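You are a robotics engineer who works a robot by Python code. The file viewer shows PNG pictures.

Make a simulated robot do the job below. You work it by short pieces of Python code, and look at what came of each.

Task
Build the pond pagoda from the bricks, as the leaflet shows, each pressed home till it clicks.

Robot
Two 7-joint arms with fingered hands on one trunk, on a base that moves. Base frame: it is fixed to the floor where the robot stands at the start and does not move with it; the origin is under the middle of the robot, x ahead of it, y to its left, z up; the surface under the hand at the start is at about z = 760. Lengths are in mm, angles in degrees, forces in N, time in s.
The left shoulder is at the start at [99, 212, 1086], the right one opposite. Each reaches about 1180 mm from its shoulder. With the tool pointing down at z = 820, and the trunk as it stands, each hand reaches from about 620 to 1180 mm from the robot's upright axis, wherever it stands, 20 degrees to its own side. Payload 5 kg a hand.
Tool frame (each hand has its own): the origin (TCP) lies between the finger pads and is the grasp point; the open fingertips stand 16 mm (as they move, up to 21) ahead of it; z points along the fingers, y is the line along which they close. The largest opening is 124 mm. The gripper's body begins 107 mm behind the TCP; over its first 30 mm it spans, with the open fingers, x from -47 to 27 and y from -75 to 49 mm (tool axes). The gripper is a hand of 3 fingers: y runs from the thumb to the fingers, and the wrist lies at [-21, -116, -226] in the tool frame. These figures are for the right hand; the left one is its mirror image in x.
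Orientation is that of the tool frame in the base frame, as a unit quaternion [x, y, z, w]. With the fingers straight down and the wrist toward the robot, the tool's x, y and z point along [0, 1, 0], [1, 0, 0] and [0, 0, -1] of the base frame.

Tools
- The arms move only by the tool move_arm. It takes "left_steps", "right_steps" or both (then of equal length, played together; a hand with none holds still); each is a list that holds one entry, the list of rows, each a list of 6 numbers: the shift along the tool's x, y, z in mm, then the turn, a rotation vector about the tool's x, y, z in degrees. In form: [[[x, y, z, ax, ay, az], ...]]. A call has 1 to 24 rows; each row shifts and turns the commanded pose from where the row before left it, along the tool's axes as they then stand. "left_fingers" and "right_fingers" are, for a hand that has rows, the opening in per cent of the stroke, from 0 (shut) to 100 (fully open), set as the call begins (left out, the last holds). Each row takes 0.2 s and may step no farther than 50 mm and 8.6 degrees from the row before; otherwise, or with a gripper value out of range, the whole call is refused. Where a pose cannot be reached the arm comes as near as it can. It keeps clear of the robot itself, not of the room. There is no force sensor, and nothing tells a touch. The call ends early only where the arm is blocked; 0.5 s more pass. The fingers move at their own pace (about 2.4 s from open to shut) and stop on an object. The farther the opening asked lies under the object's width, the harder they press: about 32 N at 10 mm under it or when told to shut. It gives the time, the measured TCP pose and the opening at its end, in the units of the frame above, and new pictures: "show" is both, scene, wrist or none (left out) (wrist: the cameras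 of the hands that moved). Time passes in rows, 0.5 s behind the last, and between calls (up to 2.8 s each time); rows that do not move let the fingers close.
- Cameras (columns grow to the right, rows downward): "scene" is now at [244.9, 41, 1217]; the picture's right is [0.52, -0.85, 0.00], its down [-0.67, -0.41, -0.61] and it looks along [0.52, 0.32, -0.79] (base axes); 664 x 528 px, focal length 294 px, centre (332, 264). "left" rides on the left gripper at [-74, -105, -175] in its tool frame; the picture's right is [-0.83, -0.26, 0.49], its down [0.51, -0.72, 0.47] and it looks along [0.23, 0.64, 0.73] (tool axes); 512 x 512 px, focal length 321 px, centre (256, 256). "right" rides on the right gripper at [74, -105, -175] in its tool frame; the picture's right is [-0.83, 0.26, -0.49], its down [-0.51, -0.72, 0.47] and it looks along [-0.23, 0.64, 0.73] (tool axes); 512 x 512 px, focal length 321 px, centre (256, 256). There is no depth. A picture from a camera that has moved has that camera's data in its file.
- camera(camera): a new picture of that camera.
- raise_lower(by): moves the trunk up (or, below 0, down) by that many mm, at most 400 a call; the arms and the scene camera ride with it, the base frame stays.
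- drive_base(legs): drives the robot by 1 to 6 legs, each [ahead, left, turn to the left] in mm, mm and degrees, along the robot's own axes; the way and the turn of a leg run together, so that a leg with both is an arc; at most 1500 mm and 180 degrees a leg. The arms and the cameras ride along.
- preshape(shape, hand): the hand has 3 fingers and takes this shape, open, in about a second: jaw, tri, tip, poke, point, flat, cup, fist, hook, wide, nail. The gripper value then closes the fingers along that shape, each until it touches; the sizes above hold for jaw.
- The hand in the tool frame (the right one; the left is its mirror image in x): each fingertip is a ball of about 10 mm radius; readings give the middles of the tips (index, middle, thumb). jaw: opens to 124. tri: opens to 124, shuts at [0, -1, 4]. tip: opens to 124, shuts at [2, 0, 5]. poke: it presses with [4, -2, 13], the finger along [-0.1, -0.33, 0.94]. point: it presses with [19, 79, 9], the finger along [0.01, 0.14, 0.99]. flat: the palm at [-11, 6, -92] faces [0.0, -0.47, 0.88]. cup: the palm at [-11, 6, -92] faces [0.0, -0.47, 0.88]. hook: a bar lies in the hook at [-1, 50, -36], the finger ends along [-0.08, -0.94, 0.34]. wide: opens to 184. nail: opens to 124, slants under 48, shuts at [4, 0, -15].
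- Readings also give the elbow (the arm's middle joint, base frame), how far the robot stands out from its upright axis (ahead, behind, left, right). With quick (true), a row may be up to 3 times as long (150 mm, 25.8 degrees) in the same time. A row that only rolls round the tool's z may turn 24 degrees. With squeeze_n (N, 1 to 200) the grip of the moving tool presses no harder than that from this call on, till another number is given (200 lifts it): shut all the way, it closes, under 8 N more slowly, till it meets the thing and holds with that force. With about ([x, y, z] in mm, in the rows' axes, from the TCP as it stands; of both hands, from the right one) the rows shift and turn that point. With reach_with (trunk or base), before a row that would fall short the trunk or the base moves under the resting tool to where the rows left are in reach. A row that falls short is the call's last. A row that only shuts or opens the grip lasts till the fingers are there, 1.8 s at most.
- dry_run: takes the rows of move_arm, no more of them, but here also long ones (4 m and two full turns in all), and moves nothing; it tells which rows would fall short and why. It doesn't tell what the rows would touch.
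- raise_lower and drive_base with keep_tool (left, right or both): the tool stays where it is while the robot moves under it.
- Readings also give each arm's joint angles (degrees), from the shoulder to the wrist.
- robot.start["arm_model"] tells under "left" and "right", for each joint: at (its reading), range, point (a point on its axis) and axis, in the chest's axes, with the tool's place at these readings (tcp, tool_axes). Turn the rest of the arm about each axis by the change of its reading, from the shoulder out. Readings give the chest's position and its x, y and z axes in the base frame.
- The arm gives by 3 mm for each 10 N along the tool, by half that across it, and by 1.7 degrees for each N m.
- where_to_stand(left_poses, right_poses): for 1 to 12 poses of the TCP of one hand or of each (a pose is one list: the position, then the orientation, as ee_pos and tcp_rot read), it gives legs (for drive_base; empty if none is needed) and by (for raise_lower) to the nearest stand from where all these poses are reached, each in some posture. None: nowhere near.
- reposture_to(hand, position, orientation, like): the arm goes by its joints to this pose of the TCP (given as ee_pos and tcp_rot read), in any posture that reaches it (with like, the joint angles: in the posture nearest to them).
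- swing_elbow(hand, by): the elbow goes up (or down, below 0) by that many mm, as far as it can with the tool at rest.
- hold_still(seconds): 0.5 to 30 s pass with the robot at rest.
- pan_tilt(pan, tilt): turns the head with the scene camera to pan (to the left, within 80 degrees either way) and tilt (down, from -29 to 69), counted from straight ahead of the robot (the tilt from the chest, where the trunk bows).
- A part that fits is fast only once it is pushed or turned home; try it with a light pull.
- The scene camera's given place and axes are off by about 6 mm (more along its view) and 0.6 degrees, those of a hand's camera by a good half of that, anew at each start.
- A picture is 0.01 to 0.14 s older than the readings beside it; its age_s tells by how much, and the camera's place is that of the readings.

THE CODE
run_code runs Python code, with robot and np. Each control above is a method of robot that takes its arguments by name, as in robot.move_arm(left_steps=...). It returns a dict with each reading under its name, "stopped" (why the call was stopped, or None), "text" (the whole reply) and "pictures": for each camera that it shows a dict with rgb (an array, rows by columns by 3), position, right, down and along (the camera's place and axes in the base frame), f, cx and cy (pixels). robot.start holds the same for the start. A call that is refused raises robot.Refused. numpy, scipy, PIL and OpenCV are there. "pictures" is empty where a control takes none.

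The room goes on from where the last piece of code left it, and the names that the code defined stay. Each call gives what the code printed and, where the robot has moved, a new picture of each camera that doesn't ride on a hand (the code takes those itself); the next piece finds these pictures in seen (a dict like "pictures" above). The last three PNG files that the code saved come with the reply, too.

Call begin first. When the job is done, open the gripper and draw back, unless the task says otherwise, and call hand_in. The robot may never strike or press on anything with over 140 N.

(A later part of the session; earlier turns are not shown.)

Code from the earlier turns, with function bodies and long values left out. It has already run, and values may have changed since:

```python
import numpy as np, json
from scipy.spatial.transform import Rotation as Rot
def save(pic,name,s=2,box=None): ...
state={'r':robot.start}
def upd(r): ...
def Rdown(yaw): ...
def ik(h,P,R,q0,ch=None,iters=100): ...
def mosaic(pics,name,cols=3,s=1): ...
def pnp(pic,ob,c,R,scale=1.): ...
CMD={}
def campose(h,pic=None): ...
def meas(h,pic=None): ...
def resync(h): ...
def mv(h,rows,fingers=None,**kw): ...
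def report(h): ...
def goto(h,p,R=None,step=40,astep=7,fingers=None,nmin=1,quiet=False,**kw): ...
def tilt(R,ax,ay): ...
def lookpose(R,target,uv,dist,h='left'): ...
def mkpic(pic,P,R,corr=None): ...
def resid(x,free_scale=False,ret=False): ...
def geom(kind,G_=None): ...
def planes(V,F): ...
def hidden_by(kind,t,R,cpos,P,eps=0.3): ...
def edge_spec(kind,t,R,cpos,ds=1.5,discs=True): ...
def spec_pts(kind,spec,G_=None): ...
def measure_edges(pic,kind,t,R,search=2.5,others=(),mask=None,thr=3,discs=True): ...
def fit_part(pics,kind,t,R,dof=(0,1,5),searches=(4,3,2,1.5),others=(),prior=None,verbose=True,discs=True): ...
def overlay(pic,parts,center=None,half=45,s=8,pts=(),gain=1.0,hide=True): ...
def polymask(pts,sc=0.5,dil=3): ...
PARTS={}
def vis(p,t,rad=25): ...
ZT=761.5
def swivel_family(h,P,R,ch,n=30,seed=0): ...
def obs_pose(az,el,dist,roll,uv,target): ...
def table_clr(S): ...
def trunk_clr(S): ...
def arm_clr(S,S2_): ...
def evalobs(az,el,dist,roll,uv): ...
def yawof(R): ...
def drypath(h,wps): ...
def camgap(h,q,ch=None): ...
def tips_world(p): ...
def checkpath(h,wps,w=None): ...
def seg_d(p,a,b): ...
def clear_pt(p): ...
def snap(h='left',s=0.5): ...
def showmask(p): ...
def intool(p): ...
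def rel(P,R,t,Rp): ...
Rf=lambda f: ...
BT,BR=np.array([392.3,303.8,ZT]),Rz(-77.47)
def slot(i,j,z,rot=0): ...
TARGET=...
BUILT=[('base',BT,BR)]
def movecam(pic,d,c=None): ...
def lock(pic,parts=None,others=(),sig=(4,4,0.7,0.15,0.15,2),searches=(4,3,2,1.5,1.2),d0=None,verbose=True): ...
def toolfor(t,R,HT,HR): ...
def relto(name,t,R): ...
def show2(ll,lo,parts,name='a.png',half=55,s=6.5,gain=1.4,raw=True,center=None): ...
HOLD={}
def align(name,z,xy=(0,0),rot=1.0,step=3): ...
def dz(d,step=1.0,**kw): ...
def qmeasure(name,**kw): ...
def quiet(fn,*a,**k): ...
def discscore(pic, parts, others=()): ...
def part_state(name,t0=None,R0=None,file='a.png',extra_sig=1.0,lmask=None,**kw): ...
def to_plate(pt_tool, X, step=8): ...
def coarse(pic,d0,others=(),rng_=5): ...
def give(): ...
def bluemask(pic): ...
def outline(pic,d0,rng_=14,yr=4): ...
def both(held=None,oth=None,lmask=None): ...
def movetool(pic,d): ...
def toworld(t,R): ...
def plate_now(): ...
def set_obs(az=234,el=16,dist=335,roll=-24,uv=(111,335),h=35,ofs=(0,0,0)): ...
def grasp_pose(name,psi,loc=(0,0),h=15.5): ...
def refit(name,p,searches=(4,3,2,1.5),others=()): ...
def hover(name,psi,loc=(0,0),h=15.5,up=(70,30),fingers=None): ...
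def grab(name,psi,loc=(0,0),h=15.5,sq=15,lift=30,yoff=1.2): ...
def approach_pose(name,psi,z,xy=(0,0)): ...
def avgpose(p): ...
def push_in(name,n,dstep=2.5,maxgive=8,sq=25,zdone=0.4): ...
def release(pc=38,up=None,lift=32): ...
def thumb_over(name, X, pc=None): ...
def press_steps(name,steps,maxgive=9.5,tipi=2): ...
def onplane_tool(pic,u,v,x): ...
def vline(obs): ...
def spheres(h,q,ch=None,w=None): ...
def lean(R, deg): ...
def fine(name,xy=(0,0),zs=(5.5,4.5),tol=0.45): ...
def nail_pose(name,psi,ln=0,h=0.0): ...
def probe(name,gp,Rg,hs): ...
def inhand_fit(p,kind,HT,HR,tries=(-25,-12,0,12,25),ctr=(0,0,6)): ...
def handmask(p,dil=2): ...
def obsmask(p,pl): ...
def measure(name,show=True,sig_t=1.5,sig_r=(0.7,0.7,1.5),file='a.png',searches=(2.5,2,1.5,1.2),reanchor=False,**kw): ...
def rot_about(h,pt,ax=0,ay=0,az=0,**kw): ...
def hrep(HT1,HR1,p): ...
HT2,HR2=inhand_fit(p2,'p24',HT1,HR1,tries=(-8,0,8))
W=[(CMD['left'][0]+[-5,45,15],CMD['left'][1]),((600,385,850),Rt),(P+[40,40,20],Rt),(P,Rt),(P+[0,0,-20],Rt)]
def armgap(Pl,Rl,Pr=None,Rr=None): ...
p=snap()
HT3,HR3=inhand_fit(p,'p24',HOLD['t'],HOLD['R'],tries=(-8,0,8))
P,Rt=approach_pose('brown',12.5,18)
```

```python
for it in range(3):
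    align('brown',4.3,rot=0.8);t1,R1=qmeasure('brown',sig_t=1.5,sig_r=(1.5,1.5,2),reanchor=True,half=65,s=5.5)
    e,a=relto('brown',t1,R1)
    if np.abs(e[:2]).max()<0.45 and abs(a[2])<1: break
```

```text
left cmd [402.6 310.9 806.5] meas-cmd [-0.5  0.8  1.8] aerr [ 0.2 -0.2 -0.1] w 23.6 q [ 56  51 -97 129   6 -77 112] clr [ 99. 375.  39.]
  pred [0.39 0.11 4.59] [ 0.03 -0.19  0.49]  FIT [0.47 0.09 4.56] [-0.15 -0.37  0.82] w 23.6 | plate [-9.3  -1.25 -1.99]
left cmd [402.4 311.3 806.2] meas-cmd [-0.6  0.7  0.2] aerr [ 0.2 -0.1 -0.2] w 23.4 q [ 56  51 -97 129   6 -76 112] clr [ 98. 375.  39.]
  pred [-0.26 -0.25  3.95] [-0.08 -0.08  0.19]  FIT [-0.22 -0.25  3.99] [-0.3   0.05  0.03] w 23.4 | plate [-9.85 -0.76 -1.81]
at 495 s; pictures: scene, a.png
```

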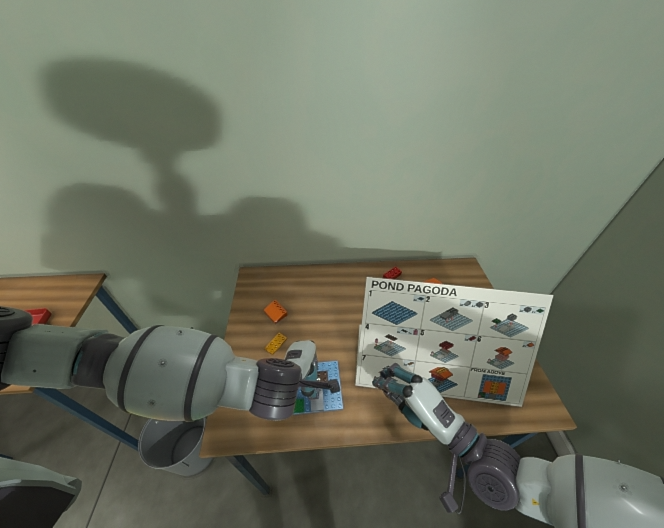

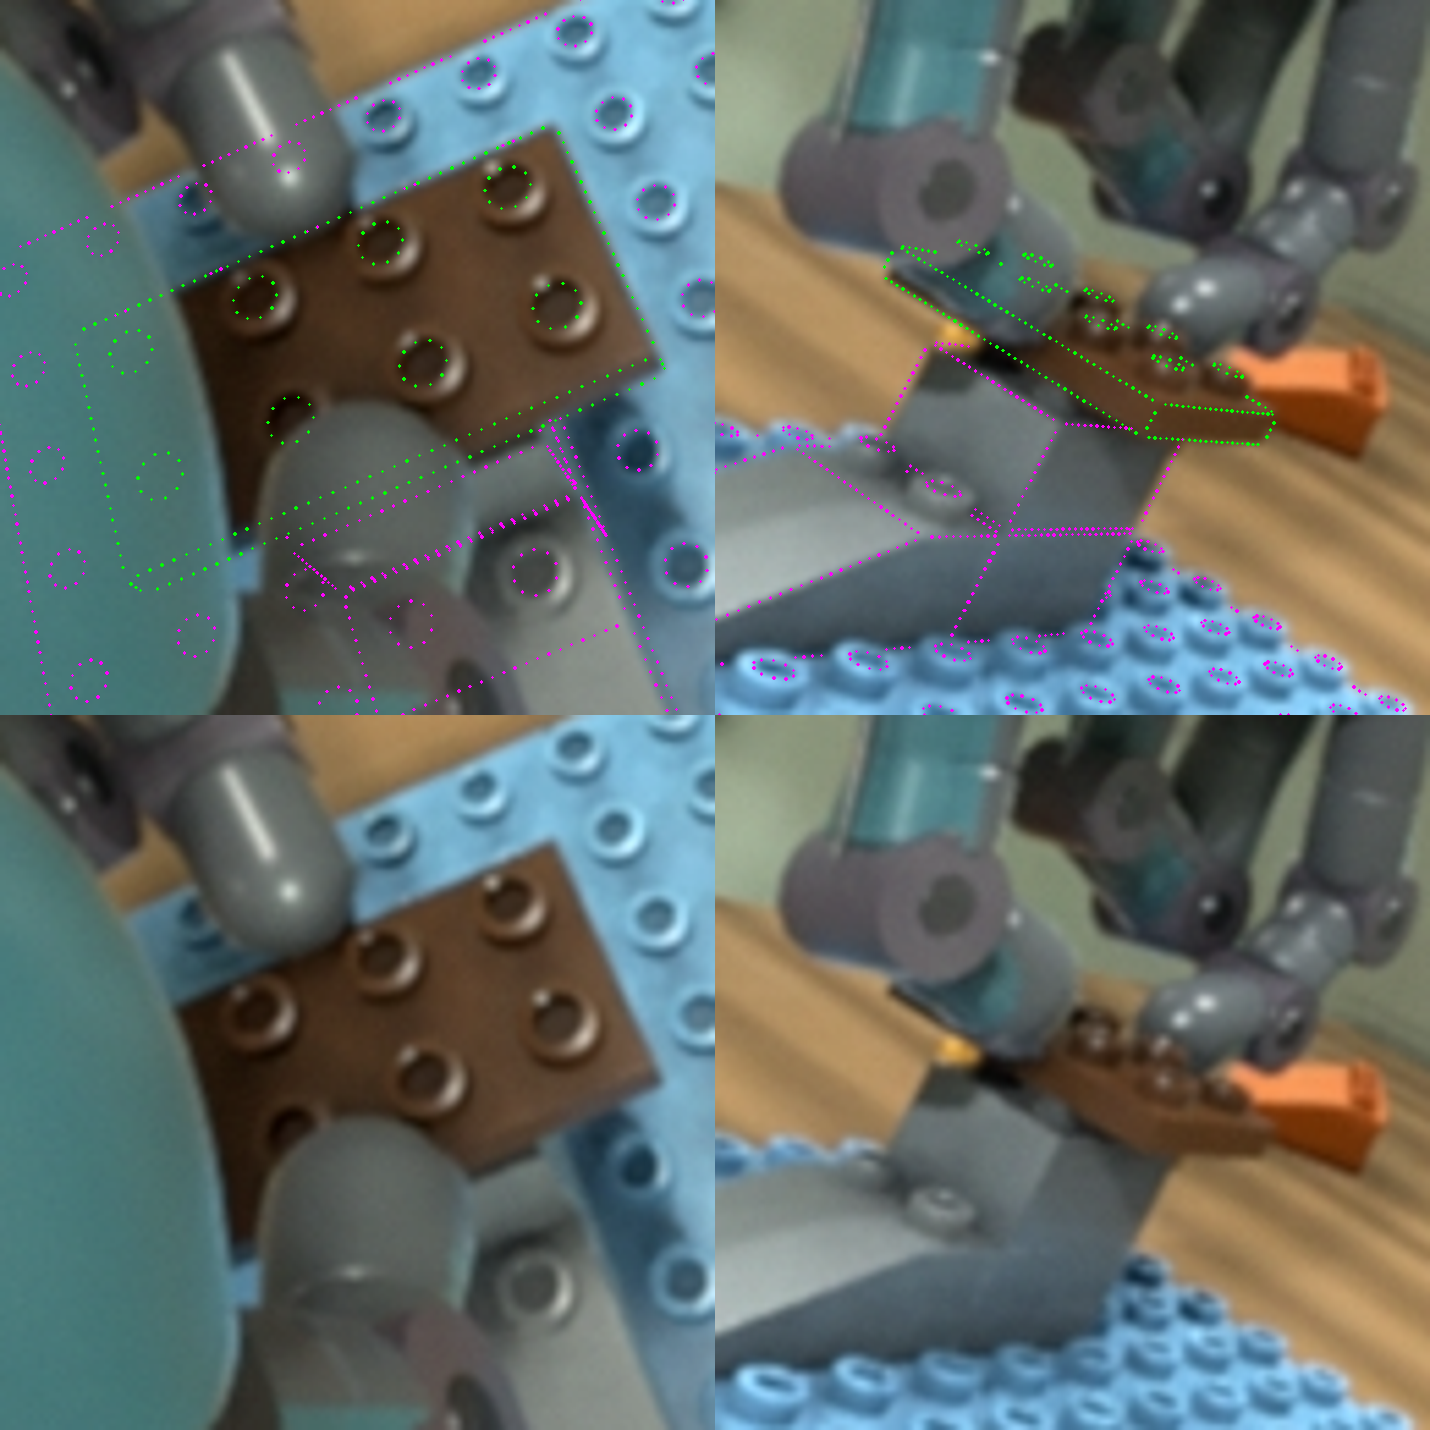

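```python
state['loaded']=True
for d in (1.8,1.5,1.5):
    dz(-d,step=1,quiet=True);t1,R1=qmeasure('brown',sig_t=1.5,sig_r=(1.5,1.5,2),reanchor=True,half=65,s=5.5);print('  give',round(give(),1),HOLD['ll']['tips'][[0,2]].tolist())
state['loaded']=False
```

```text
pred [ 0.02 -0.06  2.89] [-0.3   0.15  0.31]  FIT [-0.15 -0.02  2.82] [ 0.21 -0.72 -0.15] w 23.5 | plate [-9.03 -0.55 -1.57]
  give 1.3 [[-5.6, 20.8, -13.7], [-4.3, -25.0, -15.9]]
  pred [-0.15 -0.01  2.43] [ 0.22 -0.76 -0.15]  FIT [-0.18  0.01  2.5 ] [ 0.18 -1.27 -0.19] w 23.6 | plate [-8.77 -0.47 -1.67]
  give 2.5 [[-5.6, 20.8, -13.7], [-4.3, -25.0, -15.9]]
  pred [-0.2  -0.02  1.62] [ 0.23 -1.3  -0.19]  FIT [-0.14 -0.04  2.14] [ 0.48 -2.37 -0.1 ] w 23.9 | plate [-8.74 -0.53 -1.71]
  give 2.7 [[-4.5, 20.9, -14.3], [-2.7, -25.3, -15.7]]
at 499 s; pictures: scene, a.png
```

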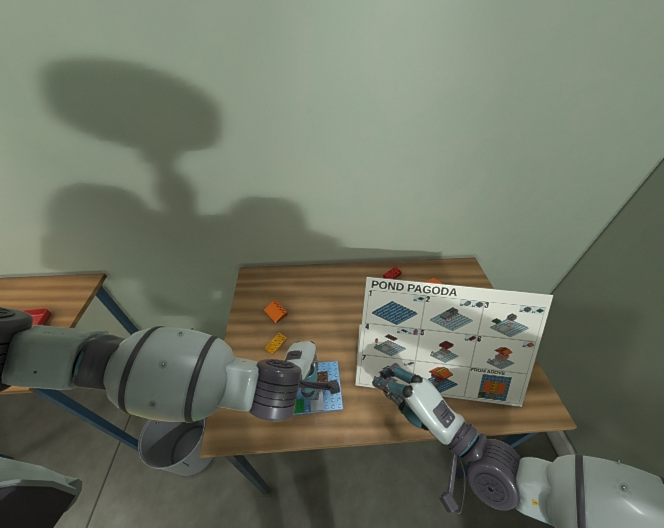

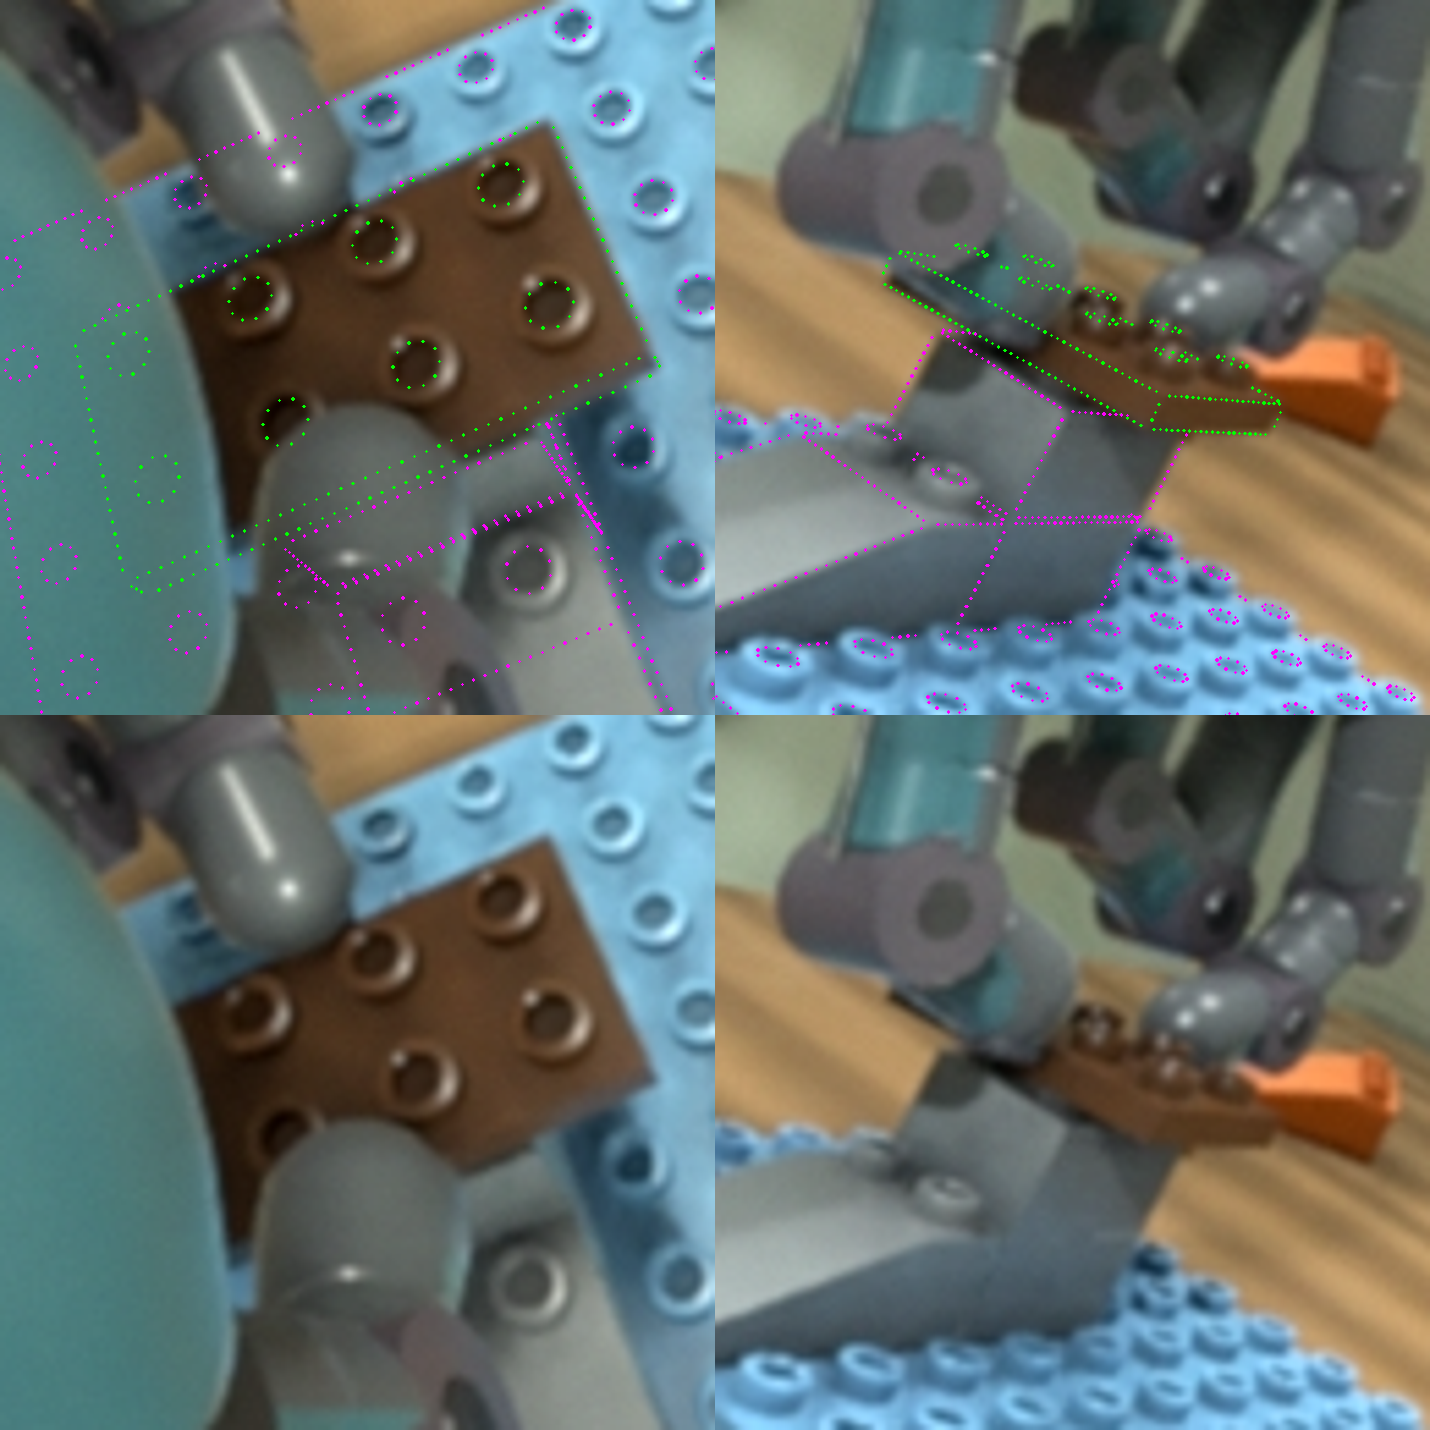

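```python
release(pc=38,up=1.6,lift=45)
t1,R1=part_state('brown',HOLD['wt'],HOLD['wR'],half=65,s=5.5)
upd(robot.preshape(shape='tri',hand='left'));mv('left',[[0]*6],fingers=55,squeeze_n=25)
Rp=tilt(Rdown(12.5+1.7),-10,0);tipT=np.array(state['r']['left_fingertips'][2])
X=TARGET['brown'][1]+[0,0,6.4+2.1+11.9];Xw,_=toworld(X,np.eye(3));Pp=Xw+[0,0,16]-Rp@tipT
print(Pp,CMD['left'][0],tipT);checkpath('left',[(Pp,Rp)]);print(armgap(Pp-[0,0,20],Rp))
```

```text
brown rel [-0.15 -0.17  2.06] [ 0.42 -2.65 -0.13] gaps {'+32,+16': 3.7, '-32,+16': 0.7, '+32,-16': 3.4, '-32,-16': 0.5} | dl [-8.93 -4.69  0.05 -1.72] do [-8.58 -0.8  -1.7 ]
[443.66 319.32 854.8 ] [402.41 311.31 848.05] [  0.2 -45.3   4.3]
[444. 319. 855.] ok True q [ 61.  45. -99. 130.   1. -95. 106.] clr [ 96. 327.  82.] elbow [ 264.  736. 1145.] camgap (0, 999)
(53, array([332., 215., 989.]), array([376., 147., 935.]))
at 506 s; pictures: scene, a.png
```

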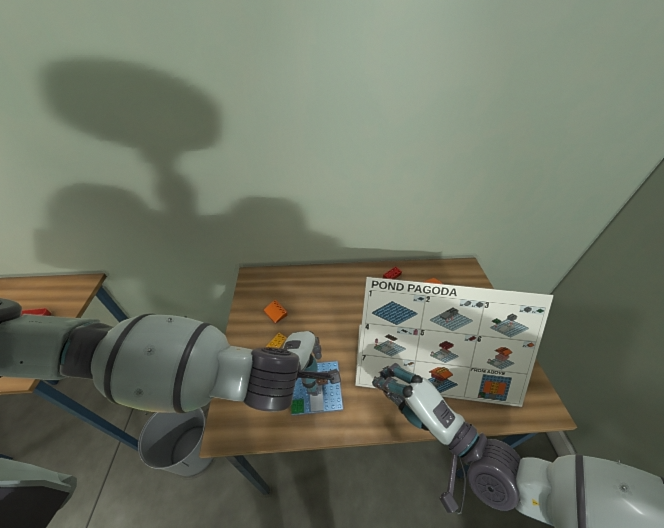

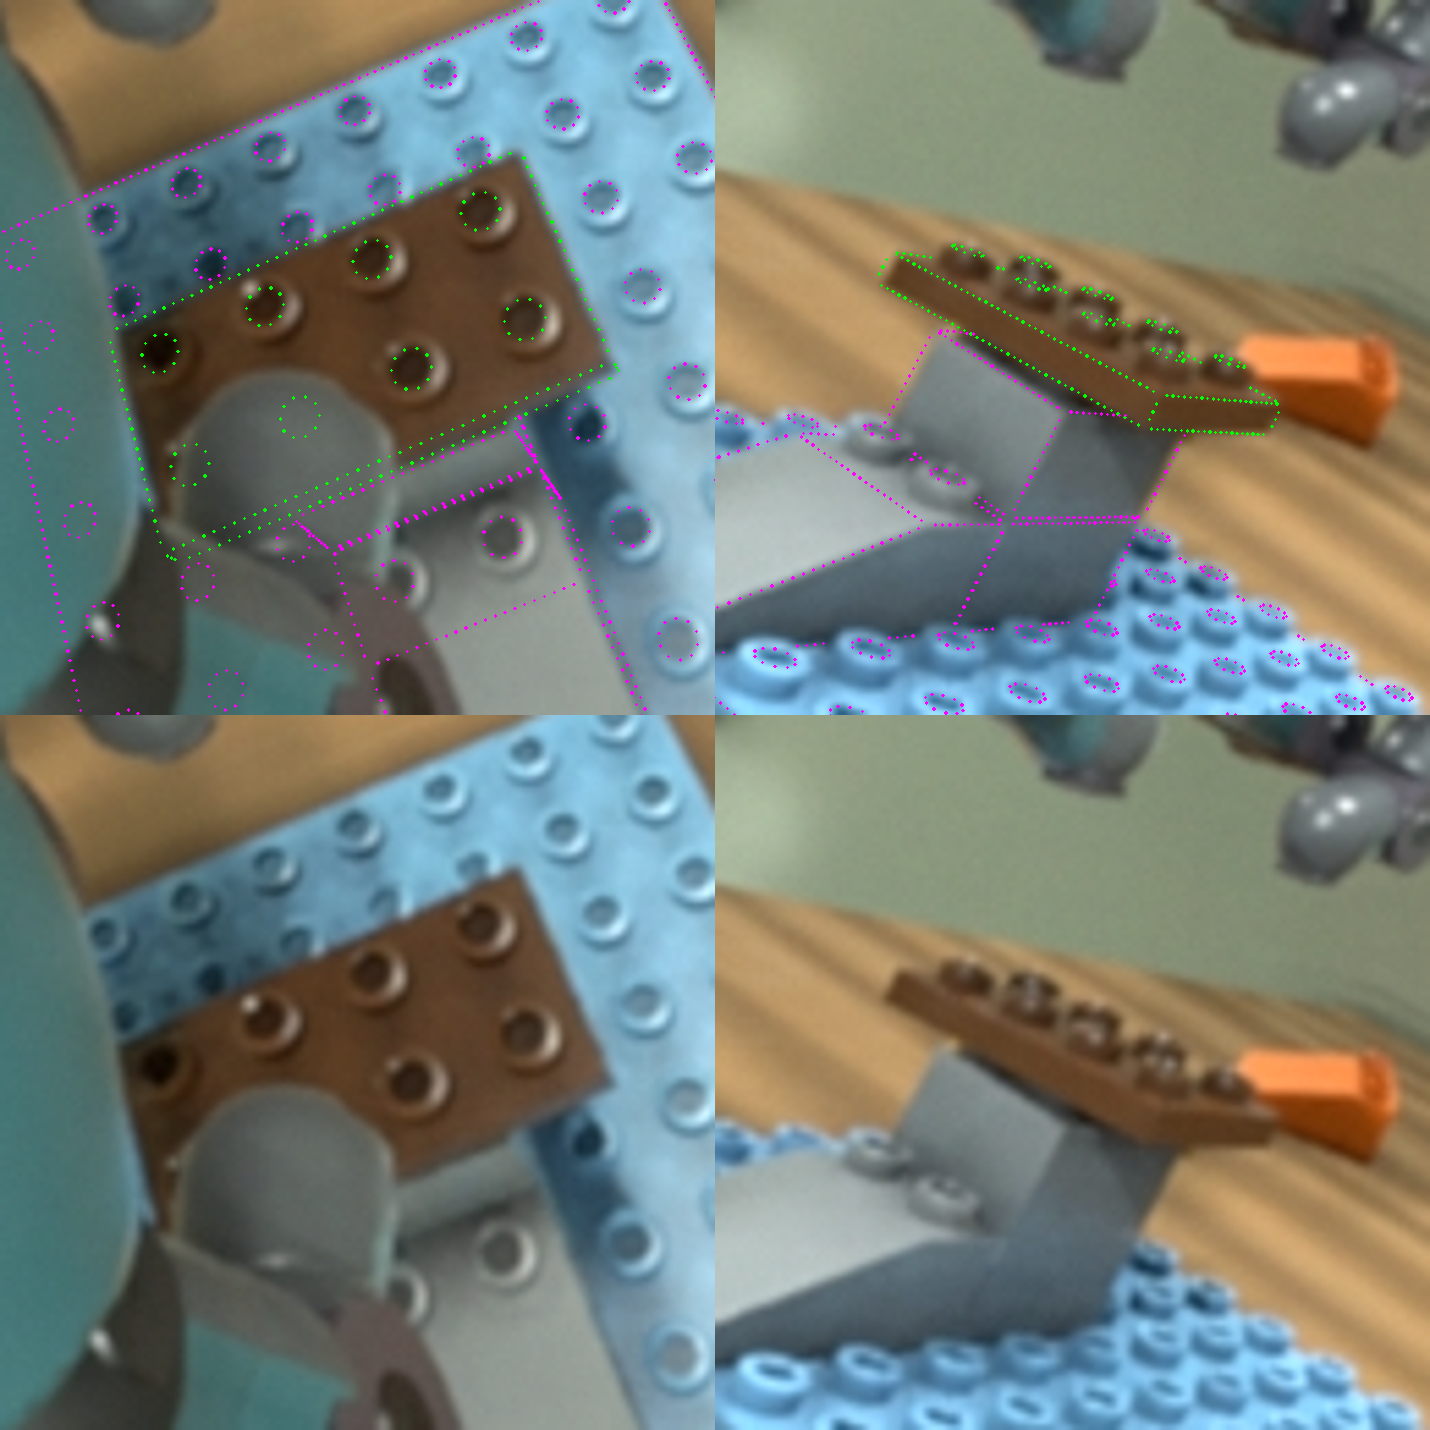

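```python
goto('left',Pp,Rp,step=10,astep=3)
X=TARGET['brown'][1]+[0,0,6.4+2.1+11.9]+BR@np.array([0.4,0,0])
thumb_over('brown',X)
press_steps('brown',[7,3,3,2],maxgive=8)
t1,R1=part_state('brown',HOLD['wt'],HOLD['wR'],half=65,s=5.5)
```

```text
left cmd [443.7 319.3 854.8] meas-cmd [-0.5 -0.4  0.1] aerr [-0.1  0.2 -0.3] w 68.1 q [ 62  46 -99 130   1 -94 106] clr [ 95. 327.  90.]
brown rel [-0.2   0.22  1.96] [ 0.41 -2.73 -0.48] gaps {'+32,+16': 3.6, '-32,+16': 0.6, '+32,-16': 3.4, '-32,-16': 0.3} | dl [-8.34 -4.98  0.44 -1.65] do [-8.55 -0.65 -1.63]
left cmd [443.6 319.3 854.8] meas-cmd [-0.6 -0.2  1.2] aerr [-0.1  0.2 -0.3] w 68.1 q [ 62  46 -99 130   1 -94 106] clr [ 95. 327.  91.]
brown rel [-0.28  0.16  1.96] [ 0.37 -2.82 -0.51] gaps {'+32,+16': 3.6, '-32,+16': 0.5, '+32,-16': 3.4, '-32,-16': 0.3} | dl [-8.09 -4.68  0.31 -1.71] do [-8.49 -0.61 -1.61]
thumb off [-0.12  0.6   3.92]
brown rel [-0.25  0.3   1.61] [ 0.34 -1.02 -0.27] gaps {'+32,+16': 2.3, '-32,+16': 1.1, '+32,-16': 2.1, '-32,-16': 0.9} | dl [-7.39 -4.49  0.49 -1.42] do [-7.89  0.35 -1.65]
   down 7.0 give 2.2 tip shift [-0.1  0.  -1.3] plate shift [0.6  0.97]
brown rel [-0.09  0.21  0.28] [ 0.93  2.34 -0.3 ] gaps {'+32,+16': -0.8, '-32,+16': 1.8, '+32,-16': -1.3, '-32,-16': 1.3} | dl [-6.55 -4.3   0.64 -1.47] do [-7.94  0.18 -1.59]
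   down 10.0 give 3.2 tip shift [-0.1  0.  -1.3] plate shift [0.55 0.79]
brown rel [-0.15  0.3  -0.61] [-0.21  0.09 -0.3 ] gaps {'+32,+16': -0.7, '-32,+16': -0.6, '+32,-16': -0.6, '-32,-16': -0.5} | dl [-7.1  -4.02 -0.64 -1.44] do [-7.44 -0.35 -1.52]
   down 13.0 give 7.2 tip shift [-0.1  0.  -1.3] plate shift [1.05 0.27]
brown rel [-0.13  0.15 -0.44] [-0.57  0.35 -0.2 ] gaps {'+32,+16': -0.8, '-32,+16': -0.4, '+32,-16': -0.5, '-32,-16': -0.1} | dl [-6.74 -4.49 -0.27 -1.51] do [-7.59 -0.5  -1.49]
   down 15.0 give 9.0 tip shift [ 0.2  0.8 -0.5] plate shift [0.9  0.12]
brown rel [-0.12  0.14 -0.48] [ 0.04  0.23 -0.3 ] gaps {'+32,+16': -0.6, '-32,+16': -0.3, '+32,-16': -0.6, '-32,-16': -0.4} | dl [-2.84 -2.05  0.25 -1.76] do [-3.47  1.41 -1.75]
at 518 s; pictures: scene, b.png, a.png
```

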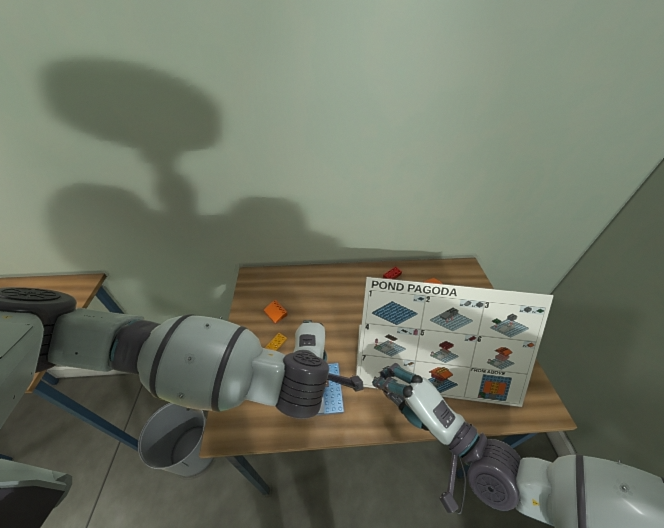

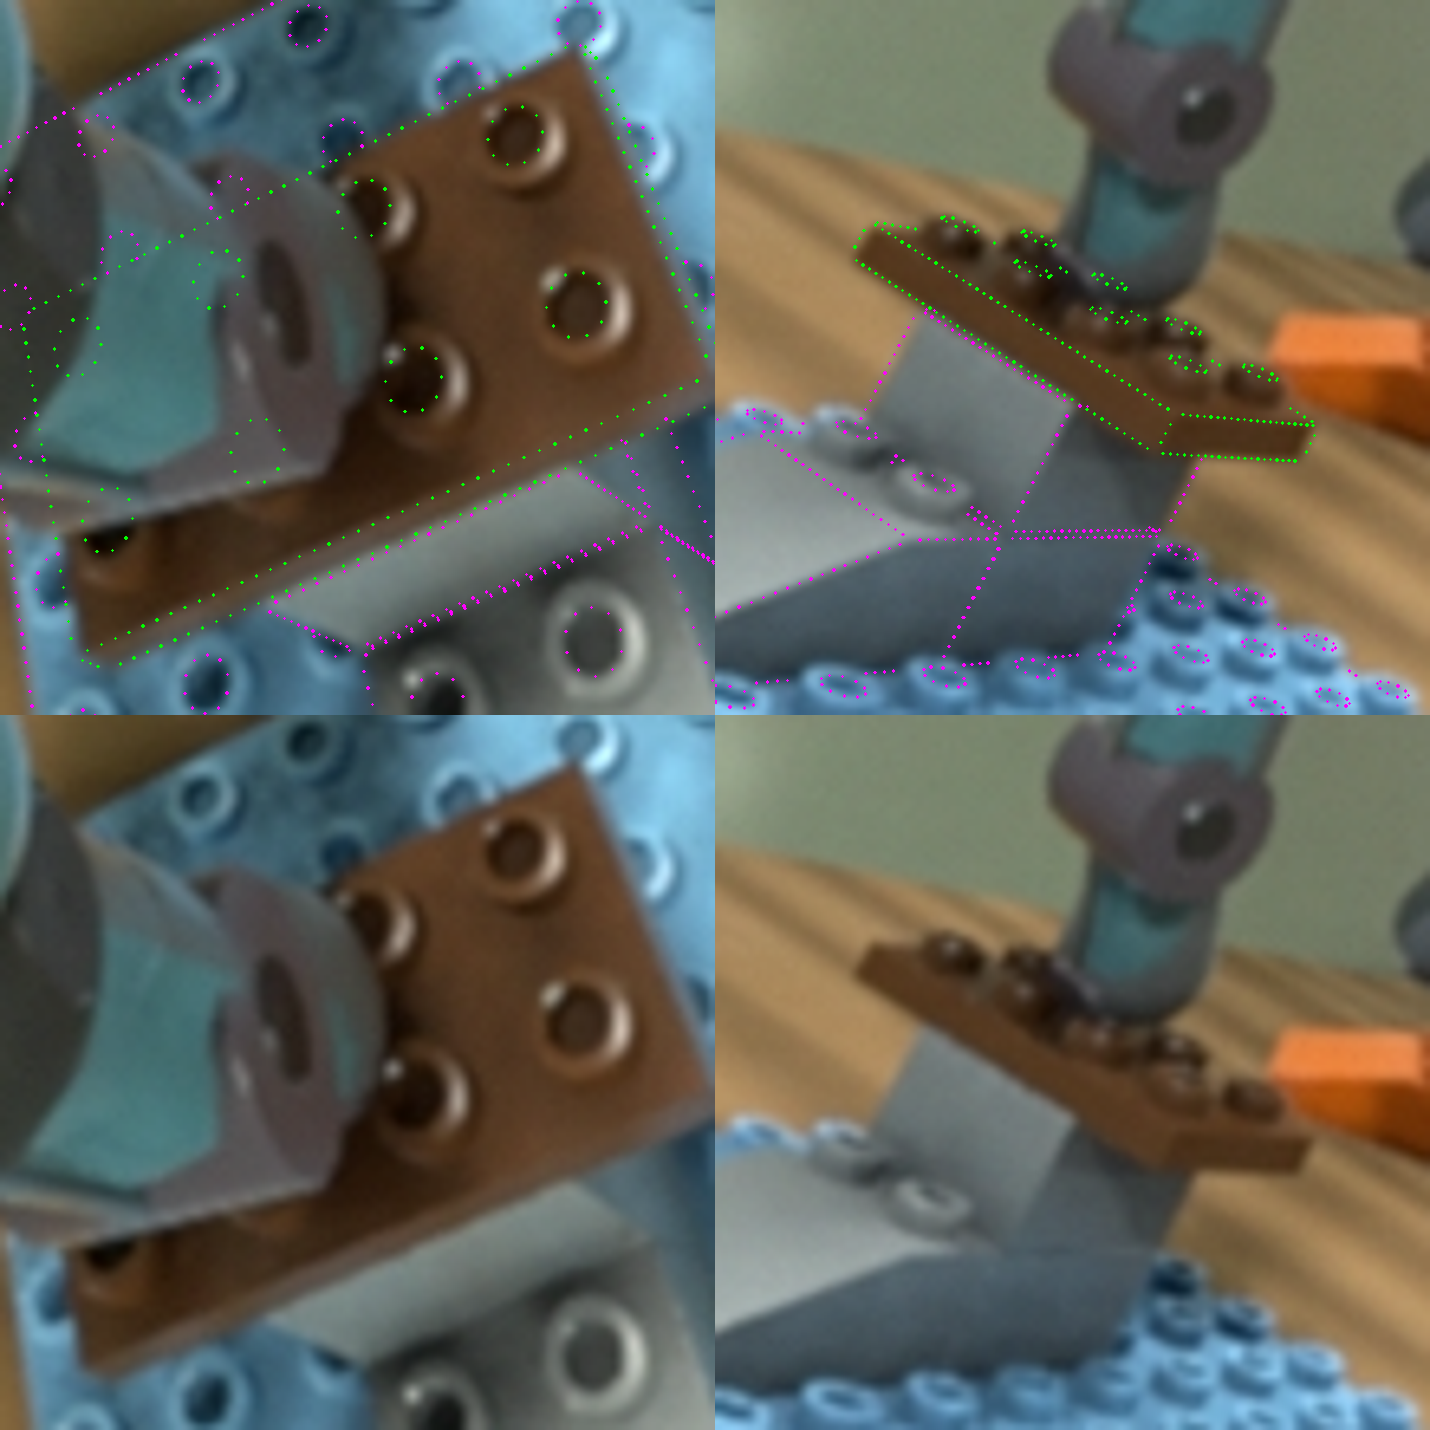

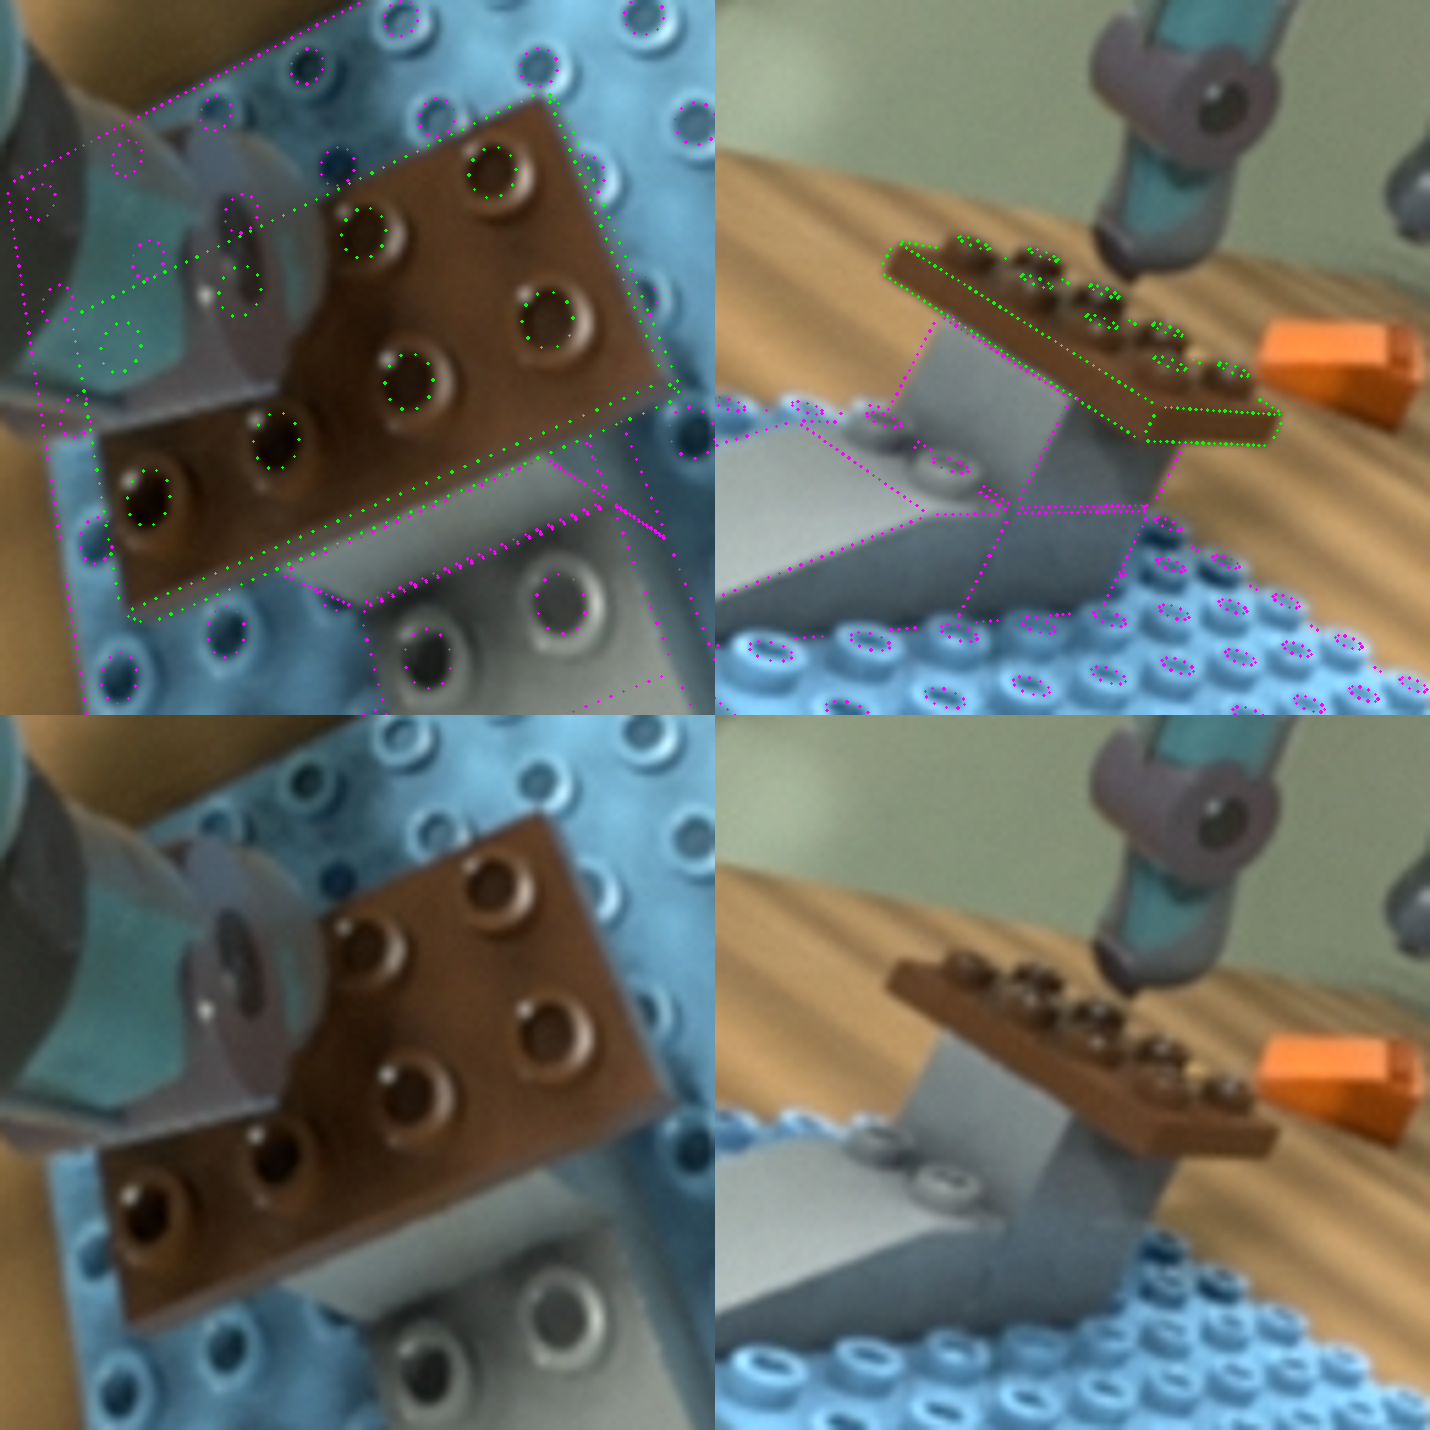

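```python
BUILT.append(TARGET['brown'])
dz(35,step=10,quiet=True)
gp,Rg=grasp_pose('pink',-80,h=15)
W=[((470,380,900),Rdown(5)),((600,380,900),Rdown(-45)),((700,280,880),Rg),(gp+[0,0,70],Rg),(gp,Rg)]
checkpath('left',W,w=40)
gp2,Rg2=grasp_pose('pink',-90,h=15)
checkpath('left',W[:3]+[(gp2+[0,0,70],Rg2),(gp2,Rg2)],w=40)
```

```text
[470. 380. 900.] ok True q [ 70.  58. -95. 131.  20. -77.  91.] clr [103. 279. 117.] elbow [ 231.  804. 1229.] camgap (0, 999)
[600. 380. 900.] ok True q [  88.   55. -107.  107.   63.  -31.   19.] clr [133. 177. 137.] elbow [ 278.  791. 1305.] camgap (0, 999)
[700. 280. 880.] ok True q [  84.   35. -100.   77.  113.  -43.  -53.] clr [110.  84. 117.] elbow [ 381.  662. 1261.] camgap (0, 999)
[762. 133. 852.] ok True q [ 82.  15. -98.  54. 115. -44. -55.] clr [70. 56. 89.] elbow [ 432.  504. 1227.] camgap (0, 999)
[762. 133. 782.] ok True q [ 76.  10. -96.  45. 116. -44. -63.] clr [55. 56. 19.] elbow [ 420.  470. 1183.] camgap (31, 103)
[470. 380. 900.] ok True q [ 70.  58. -95. 131.  20. -77.  91.] clr [103. 279. 117.] elbow [ 231.  804. 1229.] camgap (0, 999)
[600. 380. 900.] ok True q [  88.   55. -107.  107.   63.  -31.   19.] clr [133. 177. 137.] elbow [ 278.  791. 1305.] camgap (0, 999)
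[700. 280. 880.] ok True q [  84.   35. -100.   77.  113.  -43.  -53.] clr [110.  84. 117.] elbow [ 381.  662. 1261.] camgap (0, 999)
[762. 133. 852.] ok True q [ 81.  12. -95.  48. 118. -53. -69.] clr [87. 37. 89.] elbow [ 433.  480. 1219.] camgap (49, 96)
[762. 133. 782.] ok True q [ 76.   7. -93.  36. 120. -53. -78.] clr [54. 37. 19.] elbow [ 421.  438. 1179.] camgap (49, 96)
at 519 s; pictures: scene
```

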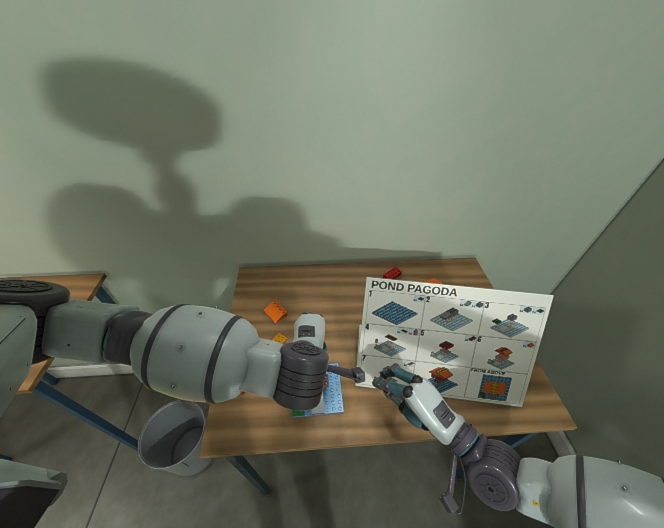

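```python
goto('left',*W[0],step=25);upd(robot.preshape(shape='tip',hand='left'))
goto('left',*W[1],step=35,astep=7,fingers=32);goto('left',*W[2],step=30,astep=7)
ps=[]
for u in (70,28):
    gp,Rg=grasp_pose('pink',-80,h=15);goto('left',gp+[0,0,u],Rg,step=20 if u>50 else 10);p=snap();refit('pink',p,searches=(5,4,3,2,1.5))
    ps.append(overlay(p,[PARTS['pink']],half=60,s=6,gain=1.5,pts=tips_world(p)))
ps.append(p['rgb']);print(state['r']['left_width'],p['tips'].tolist())
mosaic(ps[:2],'a.png',2);save(p,'b.png',1.5)
```

```text
left cmd [470. 380. 900.] meas-cmd [-0.1 -0.5 -0.8] aerr [ 0.5  0.  -0.4] w 68.3 q [ 70  58 -96 131  20 -77  91] clr [148. 280. 136.]
left cmd [600. 380. 900.] meas-cmd [-0.3 -0.9 -1.9] aerr [ 0.  -0.1 -0.1] w 37.8 q [  89   55 -108  107   62  -31   20] clr [134. 185. 136.]
left cmd [700. 280. 880.] meas-cmd [ 0.3 -1.1 -0.5] aerr [ 0.3  0.1 -0.4] w 39.2 q [ 84  34 -99  76 112 -44 -53] clr [120.  84. 114.]
left cmd [761.6 132.9 851.7] meas-cmd [-0.6 -0.9 -0.2] aerr [ 0.3  0.  -0.4] w 39.2 q [ 81  14 -97  54 113 -45 -55] clr [75. 55. 88.]
r11 t [763.7  135.11 761.5 ] ypr [17.51  0.    0.  ] n 61 mad 0.1
   moved [2.08 2.2 ] -0.0
left cmd [763.7 135.1 809.7] meas-cmd [-0.4 -2.8 -0.5] aerr [ 0.3  0.1 -0.4] w 39.2 q [ 78  12 -96  48 115 -45 -60] clr [68. 52. 45.]
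r11 t [763.39 135.33 761.5 ] ypr [17.51  0.    0.  ] n 52 mad 0.16
   moved [-0.32  0.22] -0.0
39.2 [[-1.8, 28.5, 5.6], [12.7, -4.2, -57.2], [0.4, -31.1, 4.3]]
at 531 s; pictures: scene, a.png, b.png
```

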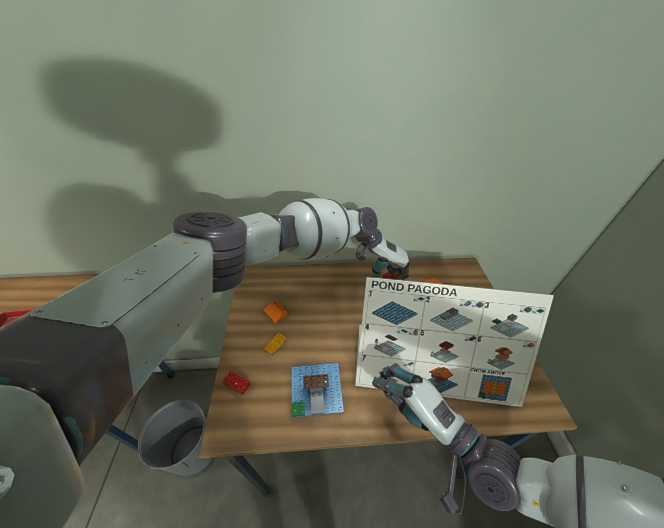

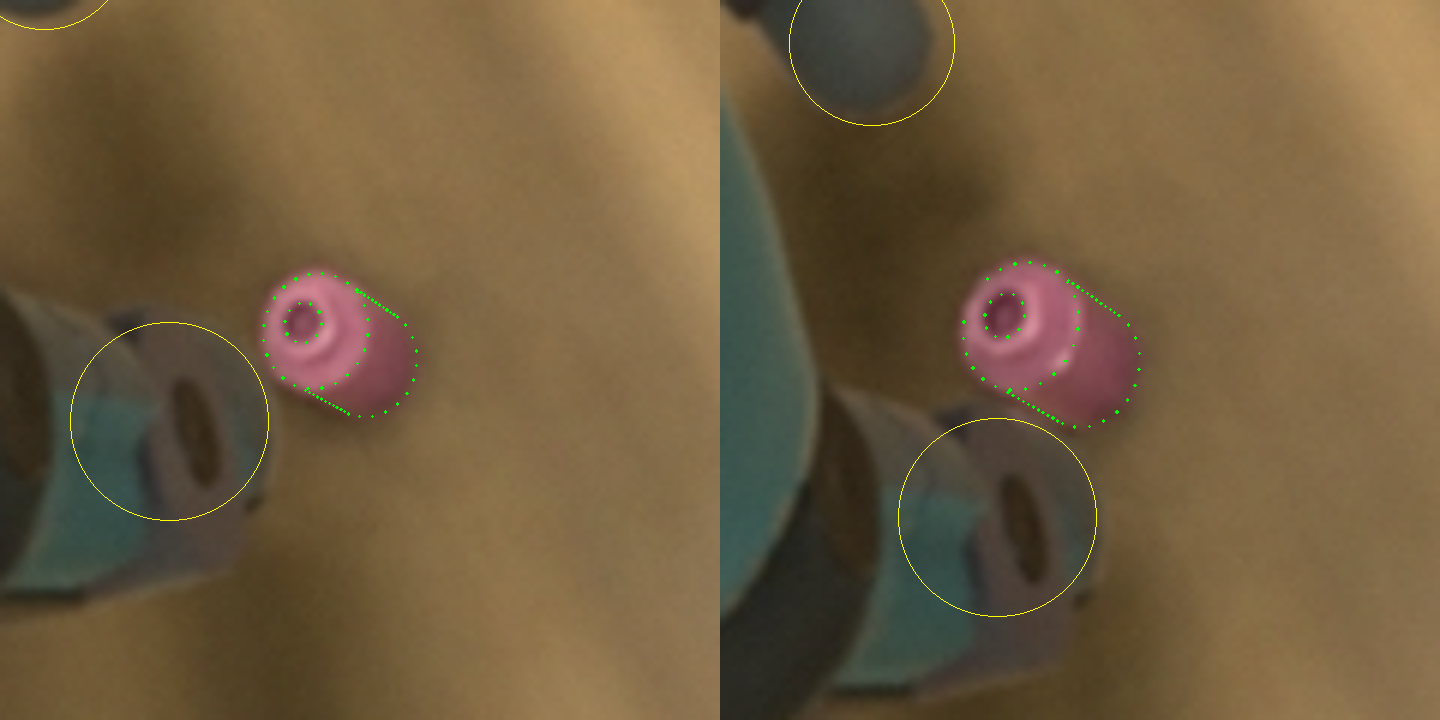

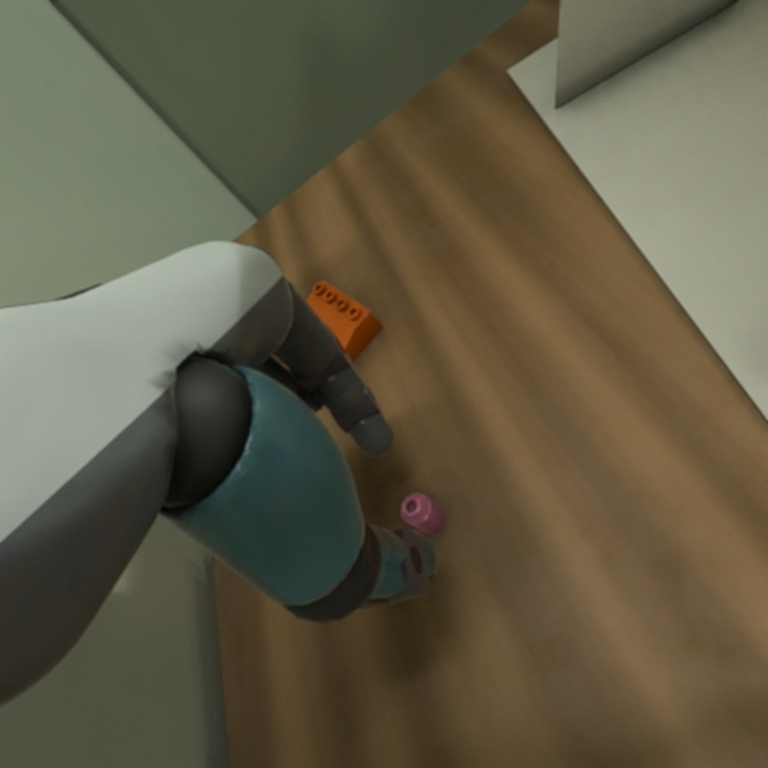

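```python
def centre_on(name,p,want,z,loc=(0,0),step=6):
    k,t,R=PARTS[name];Pt,Rt_=p['tool'];e=Rt_.T@(t+R@np.array([loc[0],loc[1],0])-Pt);d=np.r_[e[:2]-np.array(want),0]
    Pc,Rc_=p['cmd'];Pn=Pc+Rc_@d;Pn[2]=z;print('  part in tool',e);goto('left',Pn,Rc_,step=step,quiet=True)
zg=ZT+14.3+5.0
centre_on('pink',p,(-1.0,-1.3),zg+8);p=snap();refit('pink',p)
centre_on('pink',p,(-1.0,-1.3),zg,step=4)
mv('left',[[0]*6],fingers=0,squeeze_n=7);mv('left',[[0]*6]*2);pd=snap();print('width',state['r']['left_width'],pd['tips'].tolist())
refit('pink',pd,searches=(3,2,1.5));k,t,R=PARTS['pink'];HT,HR=rel(*pd['tool'],t,R);print('in hand',HT)
dz(16,step=6,quiet=True);p1=snap();print('width',state['r']['left_width'],p1['tips'].tolist())
HOLD.update(t=HT,R=HR,kind=k)
mosaic([overlay(intool(p),[(k,HT,HR)],half=45,s=8,gain=1.6) for p in (pd,p1)],'a.png',2)
```

```text
part in tool [ 0.35 -1.18 47.79]
r11 t [763.68 135.77 761.5 ] ypr [17.51  0.    0.  ] n 59 mad 0.29
   moved [0.29 0.44] -0.0
  part in tool [-0.08 -0.71 26.87]
width 12.0 [[-2.1, 15.4, 5.4], [13.2, -3.0, -70.5], [-0.2, -15.4, 3.0]]
r11 t [763.89 133.35 761.5 ] ypr [17.51  0.    0.  ] n 31 mad 0.09
   moved [ 0.21 -2.42] -0.0
in hand [-1.53  0.9  19.37]
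width 12.0 [[-2.1, 15.4, 5.4], [13.2, -3.0, -70.5], [-0.2, -15.4, 3.0]]
at 539 s; pictures: scene, a.png
```

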